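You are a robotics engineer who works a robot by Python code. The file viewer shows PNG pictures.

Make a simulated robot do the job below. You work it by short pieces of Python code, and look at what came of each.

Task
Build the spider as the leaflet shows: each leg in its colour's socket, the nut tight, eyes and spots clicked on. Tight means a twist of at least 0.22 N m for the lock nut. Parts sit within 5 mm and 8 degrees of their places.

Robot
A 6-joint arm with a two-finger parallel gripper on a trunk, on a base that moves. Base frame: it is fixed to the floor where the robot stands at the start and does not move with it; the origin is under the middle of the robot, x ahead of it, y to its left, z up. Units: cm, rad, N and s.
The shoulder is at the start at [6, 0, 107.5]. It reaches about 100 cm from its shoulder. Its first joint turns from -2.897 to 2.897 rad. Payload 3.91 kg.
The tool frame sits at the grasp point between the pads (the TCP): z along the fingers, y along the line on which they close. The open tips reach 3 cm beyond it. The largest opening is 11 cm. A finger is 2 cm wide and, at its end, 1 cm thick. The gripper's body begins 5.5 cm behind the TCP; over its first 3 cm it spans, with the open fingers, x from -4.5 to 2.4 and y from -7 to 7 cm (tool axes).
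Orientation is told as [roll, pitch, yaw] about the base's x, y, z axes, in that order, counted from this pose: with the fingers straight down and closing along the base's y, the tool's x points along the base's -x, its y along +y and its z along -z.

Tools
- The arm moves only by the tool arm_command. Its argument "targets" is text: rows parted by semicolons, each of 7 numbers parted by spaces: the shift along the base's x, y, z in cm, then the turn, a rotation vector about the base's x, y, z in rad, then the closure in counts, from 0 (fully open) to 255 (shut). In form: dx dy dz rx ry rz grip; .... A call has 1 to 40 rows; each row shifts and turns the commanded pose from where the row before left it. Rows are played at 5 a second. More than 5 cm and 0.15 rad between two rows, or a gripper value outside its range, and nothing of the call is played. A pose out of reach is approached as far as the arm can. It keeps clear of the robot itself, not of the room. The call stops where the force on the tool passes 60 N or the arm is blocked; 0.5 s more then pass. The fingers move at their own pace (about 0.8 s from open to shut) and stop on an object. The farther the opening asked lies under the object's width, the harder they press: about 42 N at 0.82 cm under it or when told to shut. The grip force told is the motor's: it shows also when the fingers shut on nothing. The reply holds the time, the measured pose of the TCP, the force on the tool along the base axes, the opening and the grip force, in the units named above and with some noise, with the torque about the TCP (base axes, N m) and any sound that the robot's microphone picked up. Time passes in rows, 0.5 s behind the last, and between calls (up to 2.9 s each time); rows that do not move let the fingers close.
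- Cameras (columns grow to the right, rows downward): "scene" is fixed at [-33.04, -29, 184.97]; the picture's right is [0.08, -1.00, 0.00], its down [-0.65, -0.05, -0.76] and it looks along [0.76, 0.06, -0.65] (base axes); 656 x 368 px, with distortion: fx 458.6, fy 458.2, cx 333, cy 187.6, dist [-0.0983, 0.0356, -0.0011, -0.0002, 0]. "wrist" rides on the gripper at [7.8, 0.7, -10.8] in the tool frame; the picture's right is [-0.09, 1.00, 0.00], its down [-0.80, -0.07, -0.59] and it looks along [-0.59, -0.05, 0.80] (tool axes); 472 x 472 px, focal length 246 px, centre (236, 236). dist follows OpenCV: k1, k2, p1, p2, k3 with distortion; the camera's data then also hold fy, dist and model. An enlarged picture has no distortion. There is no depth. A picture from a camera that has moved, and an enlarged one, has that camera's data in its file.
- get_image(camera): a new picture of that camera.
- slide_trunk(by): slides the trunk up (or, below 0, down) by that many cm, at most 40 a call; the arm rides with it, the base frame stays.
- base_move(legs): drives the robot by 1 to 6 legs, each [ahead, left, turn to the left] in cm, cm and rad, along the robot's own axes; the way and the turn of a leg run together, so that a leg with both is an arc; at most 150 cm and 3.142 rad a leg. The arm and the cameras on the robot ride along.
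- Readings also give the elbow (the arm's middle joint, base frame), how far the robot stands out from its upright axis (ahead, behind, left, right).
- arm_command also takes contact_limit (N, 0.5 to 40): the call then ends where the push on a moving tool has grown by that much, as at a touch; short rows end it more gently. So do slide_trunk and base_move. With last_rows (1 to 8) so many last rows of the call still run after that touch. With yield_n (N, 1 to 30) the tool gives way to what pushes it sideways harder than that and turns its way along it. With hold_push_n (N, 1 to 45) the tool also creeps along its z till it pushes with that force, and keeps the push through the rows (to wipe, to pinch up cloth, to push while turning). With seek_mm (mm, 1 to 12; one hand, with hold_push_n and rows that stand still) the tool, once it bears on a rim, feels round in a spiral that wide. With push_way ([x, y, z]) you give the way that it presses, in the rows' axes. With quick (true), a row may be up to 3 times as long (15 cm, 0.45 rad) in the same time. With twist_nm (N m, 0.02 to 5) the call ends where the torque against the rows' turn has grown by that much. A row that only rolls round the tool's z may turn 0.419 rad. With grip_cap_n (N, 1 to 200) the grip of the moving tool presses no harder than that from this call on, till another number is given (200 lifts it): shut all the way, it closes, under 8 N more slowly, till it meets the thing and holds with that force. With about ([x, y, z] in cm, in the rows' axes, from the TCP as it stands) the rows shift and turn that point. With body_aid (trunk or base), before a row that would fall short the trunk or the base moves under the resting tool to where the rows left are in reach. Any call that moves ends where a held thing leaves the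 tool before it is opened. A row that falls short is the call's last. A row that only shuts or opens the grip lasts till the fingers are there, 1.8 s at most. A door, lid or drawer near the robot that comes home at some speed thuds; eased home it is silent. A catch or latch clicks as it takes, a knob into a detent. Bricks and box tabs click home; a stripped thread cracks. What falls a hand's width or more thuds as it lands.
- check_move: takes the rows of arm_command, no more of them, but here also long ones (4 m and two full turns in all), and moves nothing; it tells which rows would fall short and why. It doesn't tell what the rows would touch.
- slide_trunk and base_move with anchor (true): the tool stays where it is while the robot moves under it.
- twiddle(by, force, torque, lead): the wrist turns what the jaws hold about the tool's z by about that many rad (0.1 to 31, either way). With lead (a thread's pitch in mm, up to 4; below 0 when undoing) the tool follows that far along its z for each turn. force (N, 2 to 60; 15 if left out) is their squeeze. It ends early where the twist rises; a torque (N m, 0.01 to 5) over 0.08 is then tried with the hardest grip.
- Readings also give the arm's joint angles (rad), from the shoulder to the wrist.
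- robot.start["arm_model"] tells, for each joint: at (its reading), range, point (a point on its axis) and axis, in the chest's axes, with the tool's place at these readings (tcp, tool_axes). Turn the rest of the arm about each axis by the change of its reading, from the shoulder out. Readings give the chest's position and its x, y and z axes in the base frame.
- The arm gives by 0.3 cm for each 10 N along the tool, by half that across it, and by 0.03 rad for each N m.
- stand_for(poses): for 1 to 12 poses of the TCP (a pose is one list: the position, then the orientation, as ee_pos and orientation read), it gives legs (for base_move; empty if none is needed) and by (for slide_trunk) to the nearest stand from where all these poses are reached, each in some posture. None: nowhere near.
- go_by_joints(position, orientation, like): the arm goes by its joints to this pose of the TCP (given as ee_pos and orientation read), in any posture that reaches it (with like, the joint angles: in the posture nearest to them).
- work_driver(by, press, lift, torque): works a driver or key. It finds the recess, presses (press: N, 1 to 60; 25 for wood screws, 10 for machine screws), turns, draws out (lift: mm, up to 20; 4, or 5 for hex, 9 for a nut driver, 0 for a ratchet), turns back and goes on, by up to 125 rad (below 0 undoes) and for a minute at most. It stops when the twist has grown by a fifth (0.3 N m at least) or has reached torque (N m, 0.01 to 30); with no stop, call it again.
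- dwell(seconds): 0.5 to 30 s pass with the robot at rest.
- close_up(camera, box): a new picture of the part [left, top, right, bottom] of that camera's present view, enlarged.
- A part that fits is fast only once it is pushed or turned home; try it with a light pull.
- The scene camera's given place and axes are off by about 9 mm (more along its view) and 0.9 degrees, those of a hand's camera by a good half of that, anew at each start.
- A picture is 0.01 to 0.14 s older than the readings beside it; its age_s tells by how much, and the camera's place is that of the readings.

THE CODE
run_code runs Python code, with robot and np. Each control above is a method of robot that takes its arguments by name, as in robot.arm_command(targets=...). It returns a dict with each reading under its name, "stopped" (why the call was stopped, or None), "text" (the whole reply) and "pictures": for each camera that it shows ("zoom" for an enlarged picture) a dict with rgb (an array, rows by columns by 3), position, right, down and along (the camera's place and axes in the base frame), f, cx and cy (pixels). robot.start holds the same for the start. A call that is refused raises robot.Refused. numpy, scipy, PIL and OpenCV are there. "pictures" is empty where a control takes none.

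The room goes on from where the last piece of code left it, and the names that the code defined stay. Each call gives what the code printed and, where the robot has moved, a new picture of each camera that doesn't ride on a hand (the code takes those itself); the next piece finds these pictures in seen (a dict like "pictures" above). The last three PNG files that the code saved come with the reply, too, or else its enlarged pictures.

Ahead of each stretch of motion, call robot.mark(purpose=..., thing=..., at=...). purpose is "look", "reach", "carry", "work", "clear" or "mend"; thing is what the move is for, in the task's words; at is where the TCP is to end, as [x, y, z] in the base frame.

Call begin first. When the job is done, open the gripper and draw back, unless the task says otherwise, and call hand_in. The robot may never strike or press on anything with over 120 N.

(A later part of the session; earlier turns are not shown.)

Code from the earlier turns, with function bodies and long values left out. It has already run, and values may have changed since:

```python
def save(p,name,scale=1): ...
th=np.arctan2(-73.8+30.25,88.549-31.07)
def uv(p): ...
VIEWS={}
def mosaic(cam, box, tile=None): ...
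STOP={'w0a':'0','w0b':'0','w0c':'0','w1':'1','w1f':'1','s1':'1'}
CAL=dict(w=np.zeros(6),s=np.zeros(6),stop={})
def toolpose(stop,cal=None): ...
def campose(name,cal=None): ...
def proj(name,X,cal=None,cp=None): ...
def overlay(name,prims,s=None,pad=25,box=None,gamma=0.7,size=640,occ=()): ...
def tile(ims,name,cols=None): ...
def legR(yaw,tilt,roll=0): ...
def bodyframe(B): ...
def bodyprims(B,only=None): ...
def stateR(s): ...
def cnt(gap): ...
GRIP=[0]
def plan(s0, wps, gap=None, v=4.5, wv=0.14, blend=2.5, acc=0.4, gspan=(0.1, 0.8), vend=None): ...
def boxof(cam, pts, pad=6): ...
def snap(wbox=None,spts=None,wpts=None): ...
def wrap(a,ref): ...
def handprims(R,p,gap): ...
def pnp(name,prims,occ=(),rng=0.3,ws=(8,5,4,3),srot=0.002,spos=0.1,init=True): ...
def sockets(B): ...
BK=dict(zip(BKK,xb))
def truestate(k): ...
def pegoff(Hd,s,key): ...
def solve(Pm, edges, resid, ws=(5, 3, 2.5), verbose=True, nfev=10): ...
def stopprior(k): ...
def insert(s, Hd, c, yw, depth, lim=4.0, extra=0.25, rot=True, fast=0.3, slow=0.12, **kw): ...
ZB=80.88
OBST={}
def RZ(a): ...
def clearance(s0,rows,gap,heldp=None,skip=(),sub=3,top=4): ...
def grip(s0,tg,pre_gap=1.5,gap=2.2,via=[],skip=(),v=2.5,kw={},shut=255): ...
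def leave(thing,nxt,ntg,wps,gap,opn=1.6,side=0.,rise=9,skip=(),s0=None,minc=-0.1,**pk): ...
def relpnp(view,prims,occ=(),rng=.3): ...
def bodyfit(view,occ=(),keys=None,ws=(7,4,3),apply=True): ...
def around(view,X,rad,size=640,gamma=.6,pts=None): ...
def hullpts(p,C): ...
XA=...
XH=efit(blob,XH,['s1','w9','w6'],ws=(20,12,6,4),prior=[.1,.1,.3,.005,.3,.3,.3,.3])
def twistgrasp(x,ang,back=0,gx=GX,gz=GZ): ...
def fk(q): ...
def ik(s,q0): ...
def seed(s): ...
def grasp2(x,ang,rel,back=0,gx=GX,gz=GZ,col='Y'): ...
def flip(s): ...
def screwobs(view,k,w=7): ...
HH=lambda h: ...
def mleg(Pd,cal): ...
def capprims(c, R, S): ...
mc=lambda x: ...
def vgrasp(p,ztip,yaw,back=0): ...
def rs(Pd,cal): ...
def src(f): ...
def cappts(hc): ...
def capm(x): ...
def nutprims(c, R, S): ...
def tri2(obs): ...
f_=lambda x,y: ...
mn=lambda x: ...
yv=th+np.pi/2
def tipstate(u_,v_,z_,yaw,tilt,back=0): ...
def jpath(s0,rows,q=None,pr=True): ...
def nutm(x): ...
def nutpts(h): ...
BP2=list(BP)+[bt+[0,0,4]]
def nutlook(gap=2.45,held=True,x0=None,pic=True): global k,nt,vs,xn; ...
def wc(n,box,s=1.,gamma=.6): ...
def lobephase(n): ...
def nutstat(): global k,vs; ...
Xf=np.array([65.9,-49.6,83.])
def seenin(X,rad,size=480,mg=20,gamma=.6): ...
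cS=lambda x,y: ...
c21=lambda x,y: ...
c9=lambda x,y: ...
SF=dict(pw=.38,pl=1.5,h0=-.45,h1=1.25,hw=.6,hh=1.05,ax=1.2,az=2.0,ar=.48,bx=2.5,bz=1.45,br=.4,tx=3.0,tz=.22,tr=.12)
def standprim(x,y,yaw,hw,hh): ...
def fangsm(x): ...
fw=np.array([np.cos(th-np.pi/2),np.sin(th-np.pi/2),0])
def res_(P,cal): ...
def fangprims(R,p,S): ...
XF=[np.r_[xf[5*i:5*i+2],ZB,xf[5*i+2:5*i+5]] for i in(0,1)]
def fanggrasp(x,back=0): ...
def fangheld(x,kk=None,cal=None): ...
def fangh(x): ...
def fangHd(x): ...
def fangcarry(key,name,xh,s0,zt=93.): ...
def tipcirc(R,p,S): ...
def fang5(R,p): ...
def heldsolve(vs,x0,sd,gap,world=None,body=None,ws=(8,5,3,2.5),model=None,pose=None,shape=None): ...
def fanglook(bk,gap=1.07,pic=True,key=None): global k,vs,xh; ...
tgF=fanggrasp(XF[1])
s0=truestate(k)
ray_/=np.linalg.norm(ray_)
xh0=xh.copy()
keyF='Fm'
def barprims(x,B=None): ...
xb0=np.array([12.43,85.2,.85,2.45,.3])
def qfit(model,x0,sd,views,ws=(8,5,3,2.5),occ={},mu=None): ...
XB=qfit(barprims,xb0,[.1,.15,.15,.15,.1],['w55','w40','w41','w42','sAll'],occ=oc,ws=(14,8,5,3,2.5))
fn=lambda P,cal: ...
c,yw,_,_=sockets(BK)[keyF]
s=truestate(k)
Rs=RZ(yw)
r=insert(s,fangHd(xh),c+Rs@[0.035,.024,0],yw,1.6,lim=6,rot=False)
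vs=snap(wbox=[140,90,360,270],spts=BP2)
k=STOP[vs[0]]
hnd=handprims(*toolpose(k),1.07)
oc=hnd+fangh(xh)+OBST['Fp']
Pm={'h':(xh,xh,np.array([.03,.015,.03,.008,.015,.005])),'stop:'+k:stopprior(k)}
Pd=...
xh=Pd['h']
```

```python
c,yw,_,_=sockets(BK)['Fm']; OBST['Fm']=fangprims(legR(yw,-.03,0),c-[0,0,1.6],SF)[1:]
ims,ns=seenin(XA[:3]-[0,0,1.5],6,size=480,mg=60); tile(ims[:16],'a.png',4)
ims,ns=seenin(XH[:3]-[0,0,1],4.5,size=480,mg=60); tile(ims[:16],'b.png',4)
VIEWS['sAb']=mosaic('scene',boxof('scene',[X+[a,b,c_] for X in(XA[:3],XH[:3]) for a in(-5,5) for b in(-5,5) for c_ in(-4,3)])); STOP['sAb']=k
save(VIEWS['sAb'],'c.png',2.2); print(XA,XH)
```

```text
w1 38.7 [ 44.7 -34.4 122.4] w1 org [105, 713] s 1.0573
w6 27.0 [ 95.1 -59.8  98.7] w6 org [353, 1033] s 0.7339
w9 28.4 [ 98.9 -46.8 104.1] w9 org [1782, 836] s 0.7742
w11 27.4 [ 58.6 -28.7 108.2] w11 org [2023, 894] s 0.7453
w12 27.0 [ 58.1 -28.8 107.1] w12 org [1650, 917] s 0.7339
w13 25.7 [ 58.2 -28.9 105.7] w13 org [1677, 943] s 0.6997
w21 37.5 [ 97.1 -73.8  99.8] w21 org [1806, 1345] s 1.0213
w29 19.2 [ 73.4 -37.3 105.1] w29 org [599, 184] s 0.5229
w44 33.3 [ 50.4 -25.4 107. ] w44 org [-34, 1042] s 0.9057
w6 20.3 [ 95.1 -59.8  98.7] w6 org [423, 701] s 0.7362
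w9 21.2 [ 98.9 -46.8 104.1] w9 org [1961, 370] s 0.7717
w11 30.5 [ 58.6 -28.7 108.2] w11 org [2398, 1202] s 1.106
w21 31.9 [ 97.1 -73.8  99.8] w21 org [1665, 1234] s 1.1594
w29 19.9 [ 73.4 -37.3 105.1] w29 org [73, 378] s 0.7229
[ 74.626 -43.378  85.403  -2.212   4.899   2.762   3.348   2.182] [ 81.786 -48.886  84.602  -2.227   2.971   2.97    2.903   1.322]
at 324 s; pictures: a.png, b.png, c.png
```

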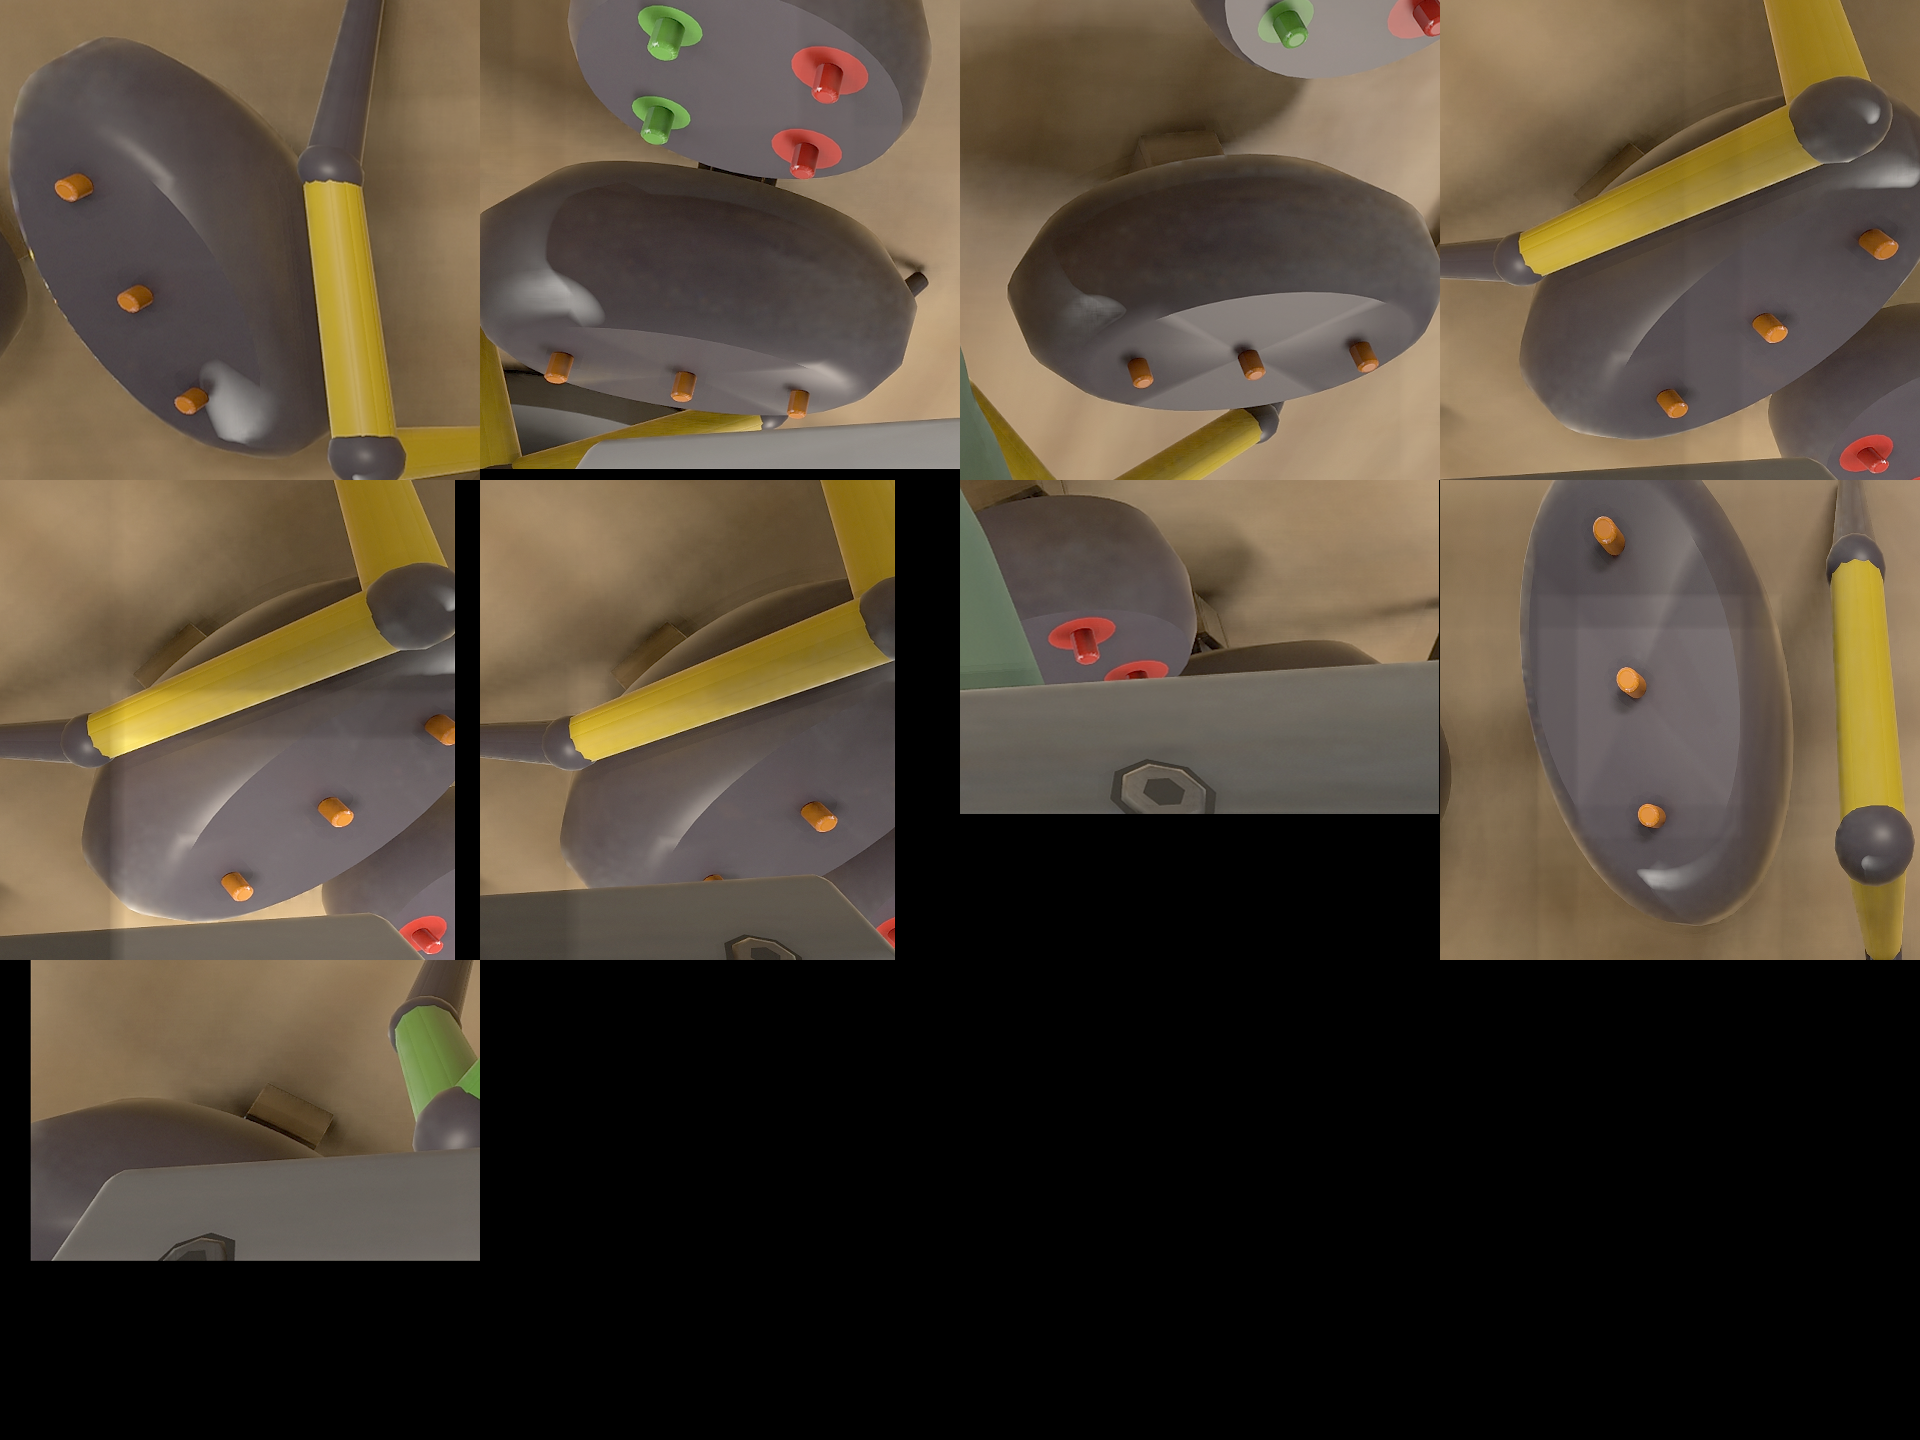

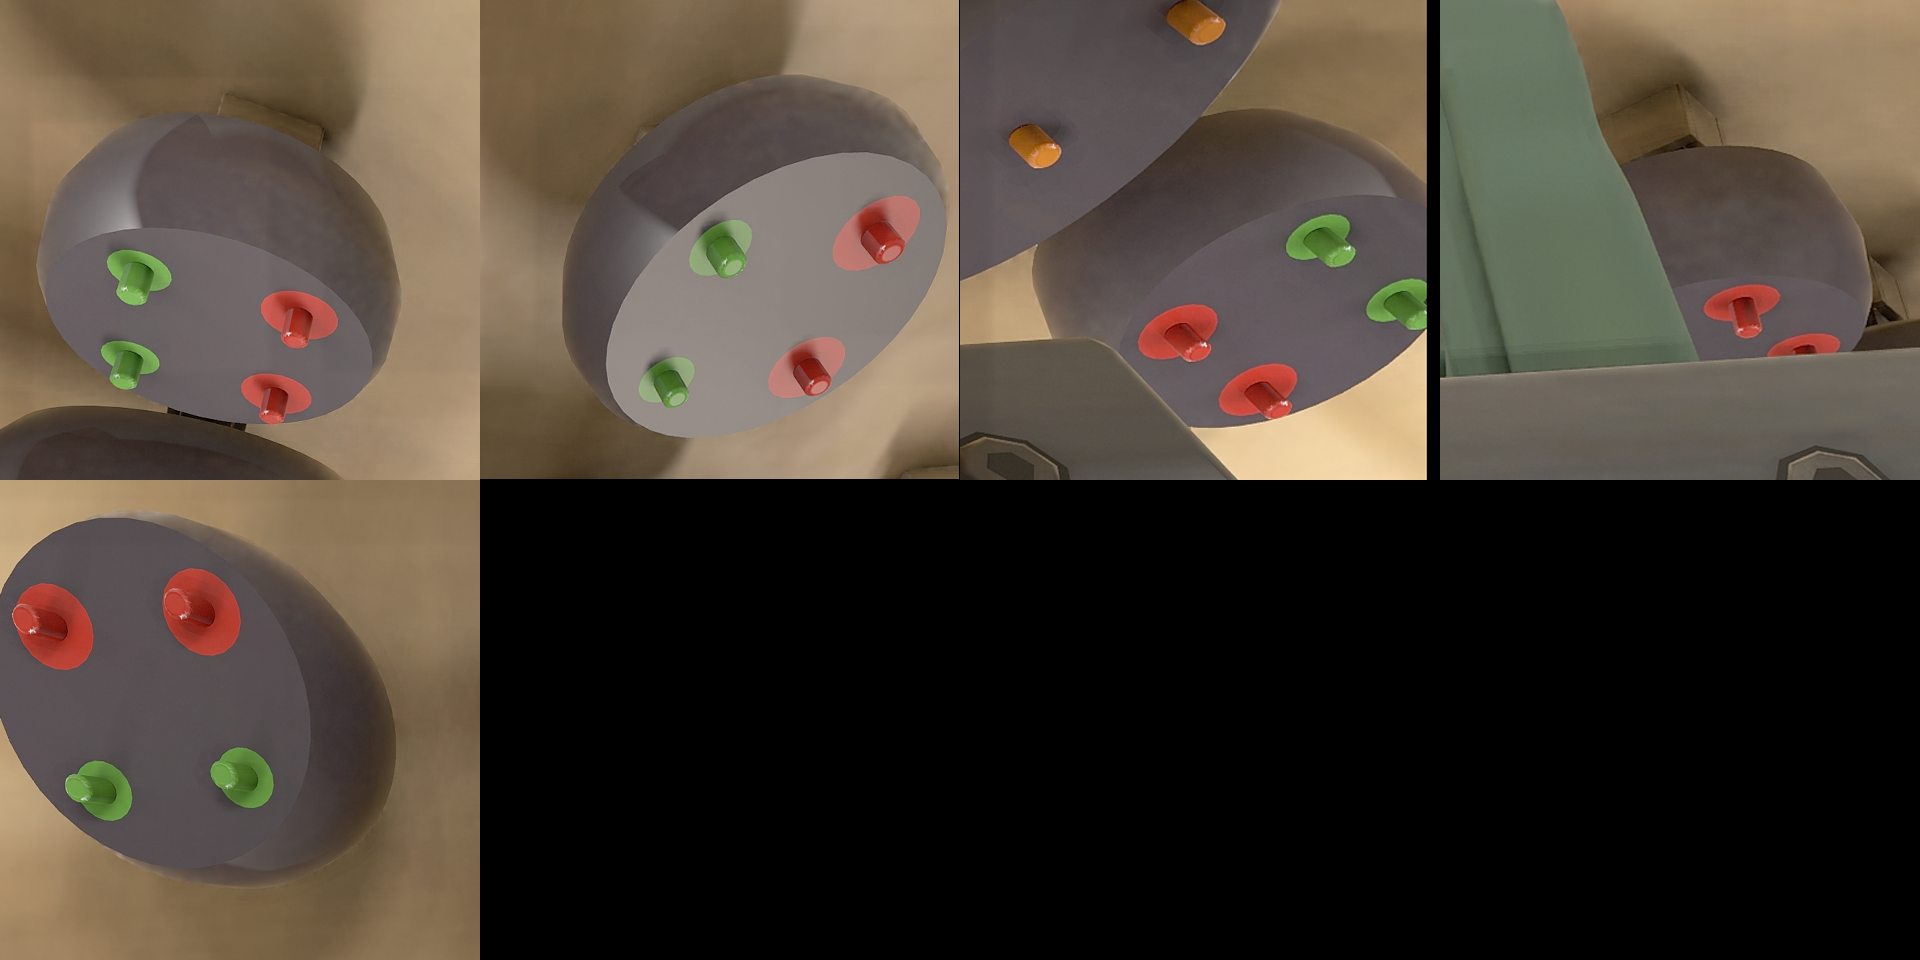

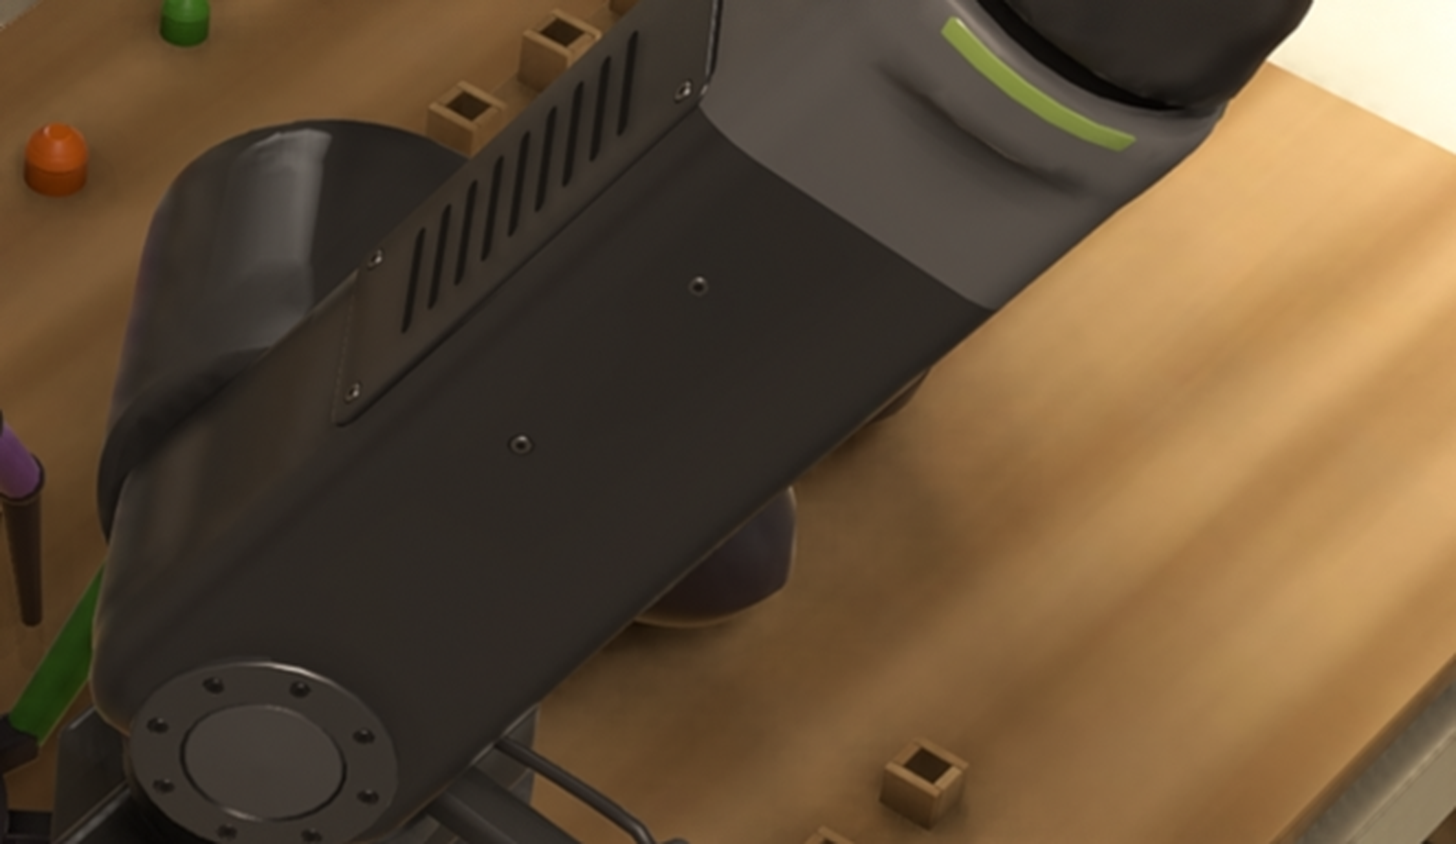

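```python
SA=dict(ox=0.,cz=4.52,a=4.9,b=2.76,c=3.35,zt=2.18,pz=7.25,pr=.22,sp=2.5)
SHd=dict(ox=0.,cz=3.72,a=2.97,b=2.97,c=2.9,zt=1.32,pz=5.6,pr=.22,sp=1.25,rg=.52,rr=.67)
def pinprims(R,p,q,z0,z1,r):
    a=p+R@[q[0],q[1],z0]; b=p+R@[q[0],q[1],z1]
    return [('cone',a,b-R[:,2]*.06,r,r),('circ',b-R[:,2]*.035,R,r-.015,-1)]
def blobp(R,p,S):
    c=p+R@[S['ox'],0,S['cz']]; h=np.array([S['a'],S['b'],S['c']]); k_=np.sqrt(1-(S['zt']/S['c'])**2)
    return [('ell',c,R,h,S['zt']),('ellc',c+R[:,2]*S['zt'],R,h[0]*k_,h[1]*k_)]
def abdpins(R,p,S=None):
    S=S or SA; return [q for x in(-1,0,1) for q in pinprims(R,p,(S['ox']+x*S['sp'],0),S['cz']+S['zt'],S['pz'],S['pr'])]
def headpins(R,p,S=None):
    S=S or SHd; o=[]
    for x in(-1,1):
        for y in(-1,1):
            q=(S['ox']+x*S['sp'],y*S['sp']); o+=pinprims(R,p,q,S['cz']+S['zt'],S['pz'],S['pr'])+[('circ',p+R@[*q,S['cz']+S['zt']],R,S['rr'] if x>0 else S['rg'])]
    return o
AK=['cz','a','b','c','zt','pz','pr','sp']; HK=['cz','a','c','zt','pz','pr','sp','rg','rr']
def abdm(x,cal=None):
    S=dict(SA,**dict(zip(AK,x[8:]))); R=legR(*x[2:5]); p=np.r_[x[:2],ZB]; return blobp(R,p,S),abdpins(R,p,S),[standprim(x[5],x[6],th,x[7],1.2)]
def headm(x):
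    S=dict(SHd,**dict(zip(HK,x[8:]))); S['b']=S['a']; R=legR(*x[2:5]); p=np.r_[x[:2],ZB]; return blobp(R,p,S),headpins(R,p,S),[standprim(x[5],x[6],th,x[7],1.2)]
xa0=np.r_[XA[:2],th-np.pi/2,0,0,XA[:2],.92,[SA[a] for a in AK]]; xh0=np.r_[XH[:2],th-np.pi/2,0,0,XH[:2],.92,[SHd[a] for a in HK]]
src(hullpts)
for n in VIEWS:
    if n[0]=='s':
        q=proj(n,np.array([XA[:3]-[0,0,4],XH[:3]-[0,0,4]])); Hh,W=VIEWS[n]['rgb'].shape[:2]; ok=(q[:,0]>40)&(q[:,0]<W-40)&(q[:,1]>40)&(q[:,1]<Hh-10)
        if ok.any(): print(n,ok,end='; ')
tile([overlay(n,sum(abdm(xa0),[])+sum(headm(xh0),[]),size=640) for n in('w6','w9','w11','w44','w21','s1')],'a.png',3)
```

```text
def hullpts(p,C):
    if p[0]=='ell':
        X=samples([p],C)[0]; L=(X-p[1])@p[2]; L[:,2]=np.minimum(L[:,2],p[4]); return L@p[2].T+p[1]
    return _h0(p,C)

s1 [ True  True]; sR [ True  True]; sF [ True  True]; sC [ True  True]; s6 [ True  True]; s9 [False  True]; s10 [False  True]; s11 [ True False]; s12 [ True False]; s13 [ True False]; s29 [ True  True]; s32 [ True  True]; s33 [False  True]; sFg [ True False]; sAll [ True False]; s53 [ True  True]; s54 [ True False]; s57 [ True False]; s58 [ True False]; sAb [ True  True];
at 324 s; pictures: a.png
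```

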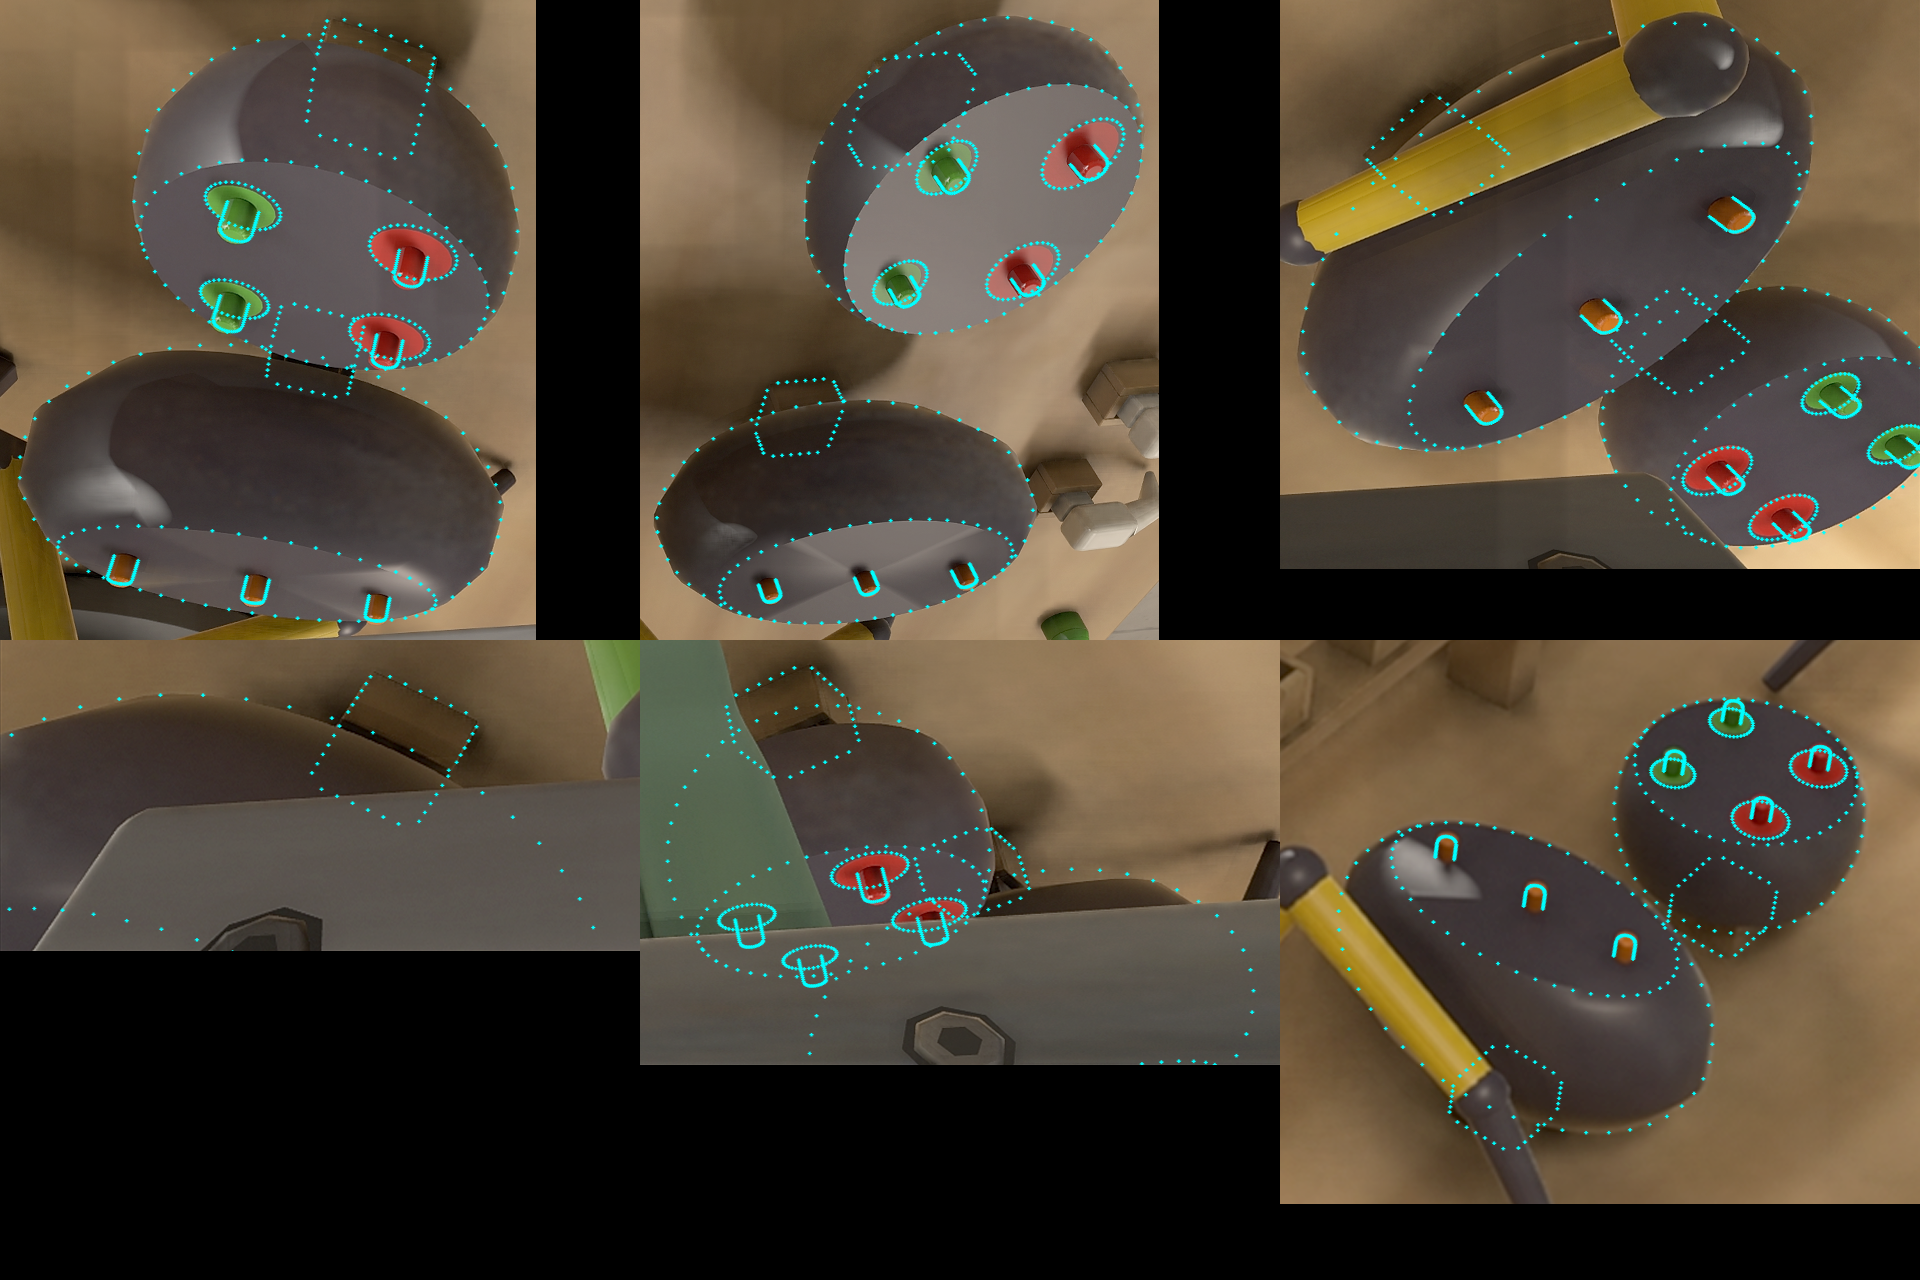

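```python
def hocc(n,gap=2.2): return handprims(*toolpose(STOP[n]),gap)+[('box',toolpose(STOP[n])[1]+toolpose(STOP[n])[0]@[0,0,-8.5],toolpose(STOP[n])[0],np.array([2.5,7.5,3.1]))] if n[0]=='w' else []
Pm={'a':(xa0,xa0,np.r_[.1,.1,.02,.02,.02,.1,.1,.02,.1,.1,.1,.1,.1,.1,.03,.03]),'hd':(xh0,xh0,np.r_[.1,.1,.02,.02,.02,.1,.1,.02,.1,.1,.1,.1,.1,.03,.03,.05,.05])}
for n in('1','6','9','11','29','44','21'): Pm['stop:'+n]=stopprior(n)
edges=[]
bl=abdm(xa0)[0][:1]+headm(xh0)[0][:1]
for n in('w1','w6','w9','w11','w29','s1','s6','s29','s32'):
    edges+=[(n,lambda P,cal:abdm(P['a'])[1]+headm(P['hd'])[1],hocc(n),1.),(n,lambda P,cal:abdm(P['a'])[0]+headm(P['hd'])[0][1:],hocc(n)+bl[1:] if False else hocc(n),.4)]
for n in('w6','w9','w11','w44','w21','sAll','sFg'):
    edges+=[(n,lambda P,cal:abdm(P['a'])[2]+headm(P['hd'])[2],hocc(n)+bl,1.)]
def res_(P,cal):
    o=[]
    for q in('a','hd'):
        x=P[q]; pc=np.r_[x[:2],ZB]+legR(*x[2:5])@[0,0,.6]; o+=list((pc[:2]-x[5:7])/.03)
    return o
Pd,sg=solve(Pm,edges,res_,ws=(5,3,2.5))
xa,xhd=Pd['a'],Pd['hd']; print(xa[:2],np.degrees(xa[2:5]),xa[5:8],dict(zip(AK,np.round(xa[8:],2).tolist()))); print(xhd[:2],np.degrees(xhd[2:5]),xhd[5:8],dict(zip(HK,np.round(xhd[8:],2).tolist())))
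print(uv(xa[5:7]),uv(xhd[5:7]))
tile([overlay('w9',abdm(xa)[1],size=900),overlay('w29',headm(xhd)[1],size=900),overlay('w6',headm(xhd)[1],size=900),overlay('w11',abdm(xa)[1][:4],size=900)],'a.png',2)
```

```text
edges [('w1', 164, 0.14), ('w1', 75, 1.1), ('w6', 358, 0.16), ('w6', 93, 1.64), ('w9', 425, 0.18), ('w9', 113, 1.19), ('w11', 174, 0.13), ('w11', 61, 0.99), ('w29', 420, 0.2), ('w29', 101, 1.43), ('s1', 359, 0.14), ('s1', 108, 0.45), ('s6', 359, 0.11), ('s6', 109, 0.53), ('s29', 359, 0.16), ('s29', 113, 0.44), ('s32', 358, 0.12), ('s32', 112, 0.56), ('w6', 12, 1.37), ('w9', 12, 2.01), ('w11', 11, 0.26), ('w44', 12, 0.08), ('w21', 9, 0.27), ('sAll', 13, 0.17), ('sFg', 21, 0.18)]
  pts [-0.7  0.5  1.2  1. ]
[ 74.605 -43.381] [-127.616   -0.055   -0.125] [ 74.627 -43.396   0.918] {'cz': 4.54, 'a': 4.91, 'b': 2.81, 'c': 3.33, 'zt': 2.21, 'pz': 7.35, 'pr': 0.22, 'sp': 2.51}
[ 81.788 -48.871] [-127.639    0.08     0.029] [ 81.751 -48.9     0.911] {'cz': 3.73, 'a': 2.98, 'c': 2.9, 'zt': 1.33, 'pz': 5.65, 'pr': 0.22, 'sp': 1.25, 'rg': 0.48, 'rr': 0.63}
[42.656 15.826] [51.658 15.741]
at 324 s; pictures: a.png
```

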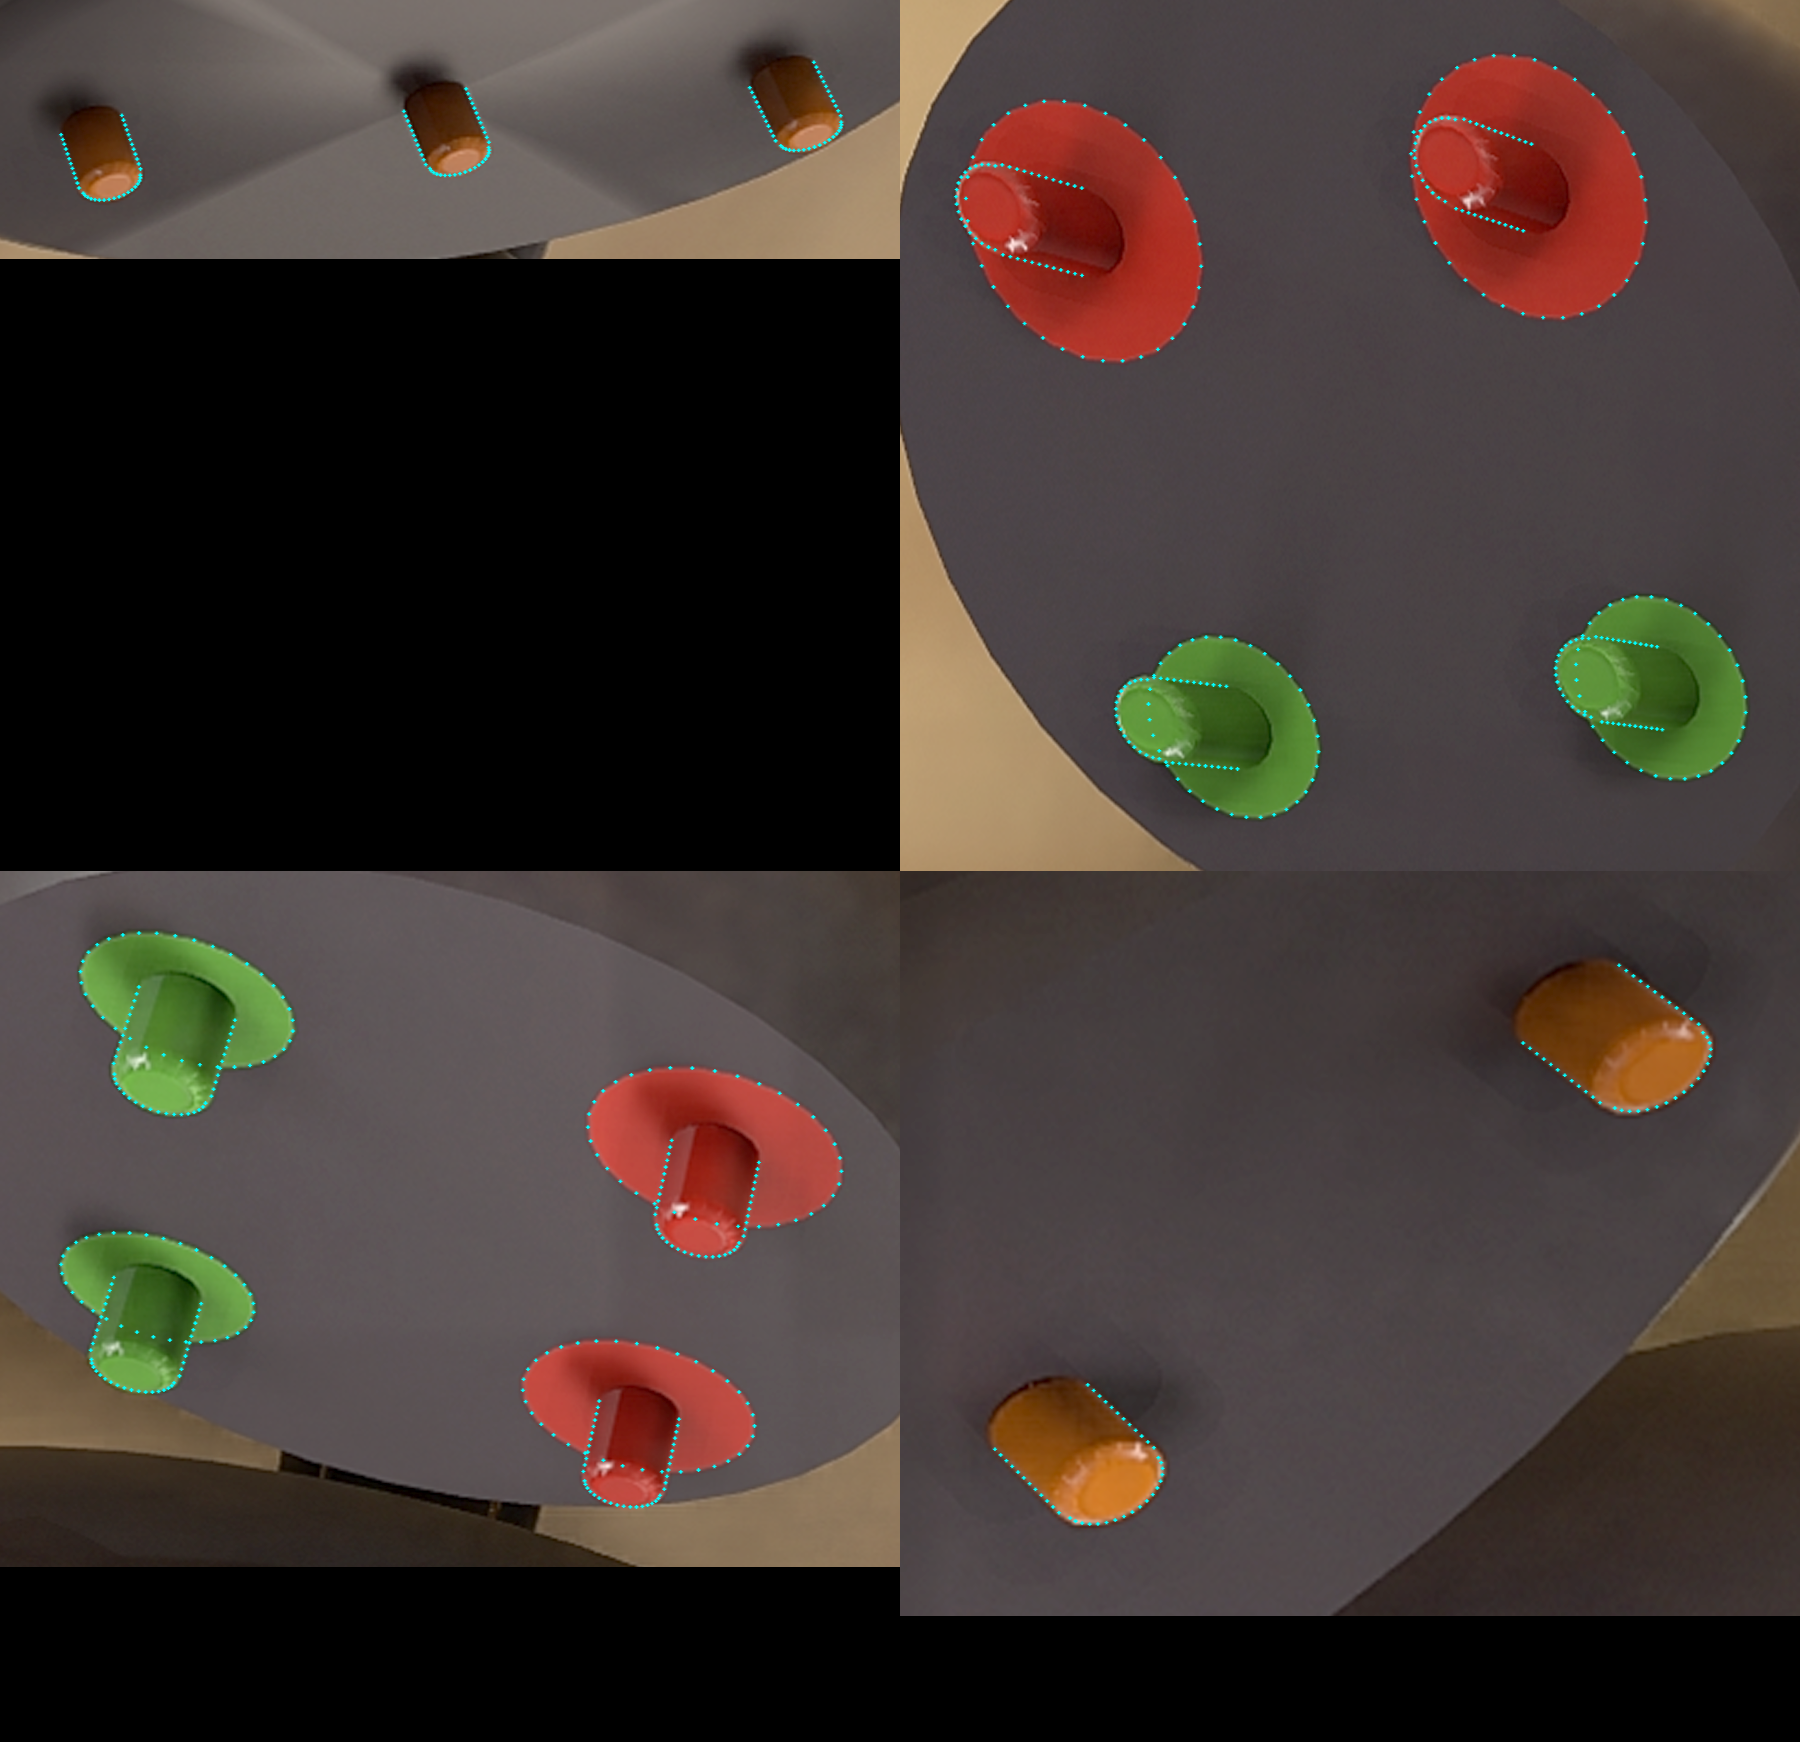

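```python
SA.update(dict(zip(AK,xa[8:]))); SHd.update(dict(zip(HK,xhd[8:]))); SHd['b']=SHd['a']
XAw=np.r_[xa[:2],ZB,xa[2:5]]; XHw=np.r_[xhd[:2],ZB,xhd[2:5]]
OBST['abd']=abdm(xa)[0][:1]; OBST['head']=headm(xhd)[0][:1]
ya=wrap(xa[2]+np.pi,yv); tgA=vgrasp(XAw,ZB+SA['cz']-.9,ya); preA=vgrasp(XAw,ZB+SA['cz']-.9,ya,4.2)
s0=truestate(k); mid=(s0+preA)/2; mid[:2]+=fw[:2]*5; mid[2]=96
w3=preA+[*(-2*np.array([np.cos(th),np.sin(th)])),3,0,0,0]
g=GRIP[0]; GRIP[0]=cnt(1.9); rows=plan(s0,[s0+[0,0,3.5,0,0,0],mid,w3,preA],6.8,blend=[1.5,6,2]); GRIP[0]=g; clearance(s0+[0,0,0,0,0,0],rows,1.9); R_=stateR(s0); 
i0=3; sA=s0.copy(); sA[:3]+=np.sum([r_[:3] for r_ in rows[:i0]],0); o=clearance(sA,rows[i0:],6.8); print(sA)
assert o[0][1][0]>.5
r=leave('fang','abdomen',tgA,[mid,w3,preA],6.8,opn=1.9,rise=3.5,s0=s0,blend=[1.5,6,2],vend=.3)
vs=snap(wbox=[120,40,370,280],spts=[XAw[:3]+[a,b,c_] for a in(-5,5) for b in(-5,5) for c_ in(0,9)]); k=STOP[vs[0]]; CAL['stop'][k]=stopprior(k)[1]
hnd=handprims(*toolpose(k),6.8); ap=abdpins(legR(*XAw[3:]),XAw[:3])
relpnp(vs[0],ap,occ=hnd); pnp(vs[0],ap,occ=hnd,init=False,ws=(5,4,3),spos=.07); print(truestate(k)-preA)
tile([overlay(vs[0],ap+blobp(legR(*XAw[3:]),XAw[:3],SA),size=900,pad=50),overlay(vs[1],ap,size=800,pad=100)],'a.png')
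```

```text
clearance [('Fm', (0.37, 0)), ('abd', (0.48, 8)), ('Fp', (0.68, 0)), ('body', (0.93, 0))] of 9
  clearance [('abd', (1.68, 5)), ('Op', (1.77, 1)), ('head', (3.25, 5)), ('Fp', (3.75, 0))] of 6
[ 54.298 -38.914  94.999   0.931   0.004   0.001]
  clearance [('Fm', (0.37, 0)), ('abd', (0.48, 9)), ('Fp', (0.68, 0)), ('body', (0.89, 0))] of 10
t 329.0 stop None ee [74.63, -43.3, 91.63] [0.006, -0.001, 0.915] F [0.3, 0.7, -0.2] T [0.01, 0.03, -0.02] gap 6.83 0.1 q [0.129, 0.742, 0.0, 1.677, 0.007, 0.723, -0.112] ["joints allow a turn about the tool's z of: [2.967, -2.793]"]
rows 10 err [0.063 0.123 0.031] [0.091 0.035 0.361]
snap ['w61', 's61']
  coarse (np.float64(6.0), array([-0.015,  0.132,  0.049]))
  pnp w61 n 129 med 0.26 rot [ 0.074 -0.087 -0.045] pos [ 0.004 -0.154 -0.131]
[ 0.067 -0.031 -0.1    0.002  0.001  0.006]
at 329 s; pictures: scene, a.png
```

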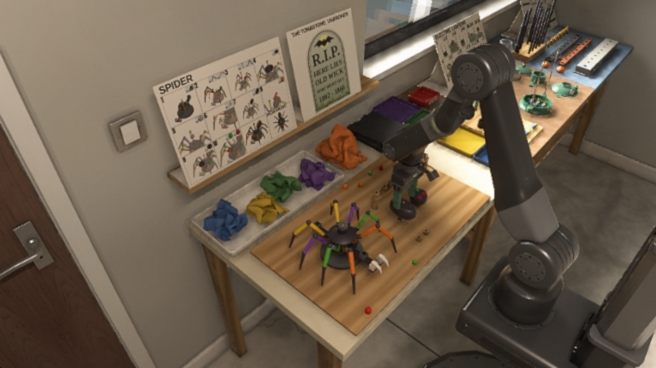

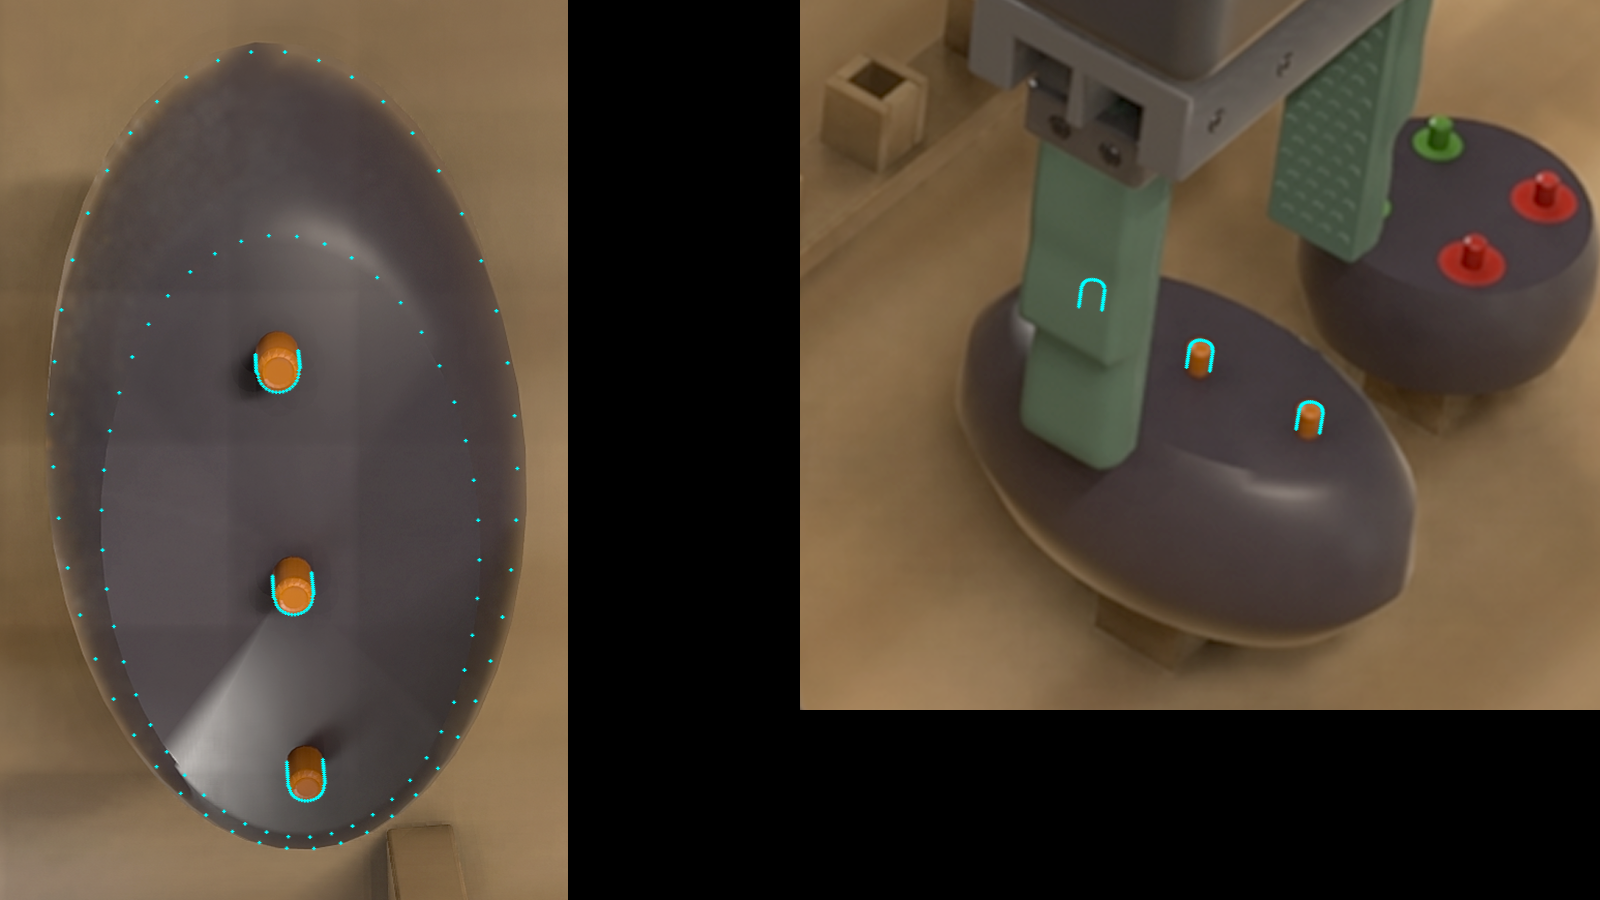

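```python
Uu=np.array([np.cos(th),np.sin(th),0]); SA['b']=2.9; SA['a']=4.98
s0=truestate(k); tg=tgA.copy(); tg[:3]+=Uu*.035
r=grip(s0,tg,pre_gap=6.3,gap=6.8)
vs=snap(wbox=[150,60,340,280],spts=[XAw[:3]+[a,b,c_] for a in(-5,5) for b in(-5,5) for c_ in(0,9)]); k=STOP[vs[0]]; CAL['stop'][k]=stopprior(k)[1]
abd5=lambda R,p:abdpins(R,p)
xh=heldsolve(vs,[0,0,SA['cz']-.9+3,0,0,0],[.15,.06,.15,.02,.02,.02],r['finger_gap'],world=XAw,ws=(12,8,5,3,2.5),model=abd5)
tile([overlay(vs[0],abd5(*fangheld(xh))+blobp(*fangheld(xh),SA),size=900,pad=50),overlay(vs[1],abd5(*fangheld(xh)),size=800,pad=100)],'a.png')
```

```text
clearance [('abd', (0.57, 4)), ('head', (1.55, 4)), ('board', (3.64, 4)), ('Gp', (6.04, 4))] of 5
t 331.9 stop None ee [74.66, -43.27, 87.85] [-0.004, 0.006, 0.917] F [-2.1, 1.7, 1.3] T [0.06, 0.13, 0.01] gap 5.58 41.4 q [0.126, 0.826, 0.0, 1.684, -0.005, 0.635, -0.099] ['mean force: [-0.62, 0.72, 1.2]', "joints allow a turn about the tool's z of: [2.967, -2.793]"]
snap ['w62', 's62']
  edges [('w62', 103, 0.27), ('s62', 70, 0.13)]
  pts [ 0.1 -0.9  0.4  0.3  0.7  0.1]
  held [0.021 0.05  6.842] [-0.065 -0.209 -0.721] sd [0.036 0.025 0.024] stop [ 0.    -0.     0.    -0.026 -0.144 -0.052]
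at 332 s; pictures: scene, a.png
```

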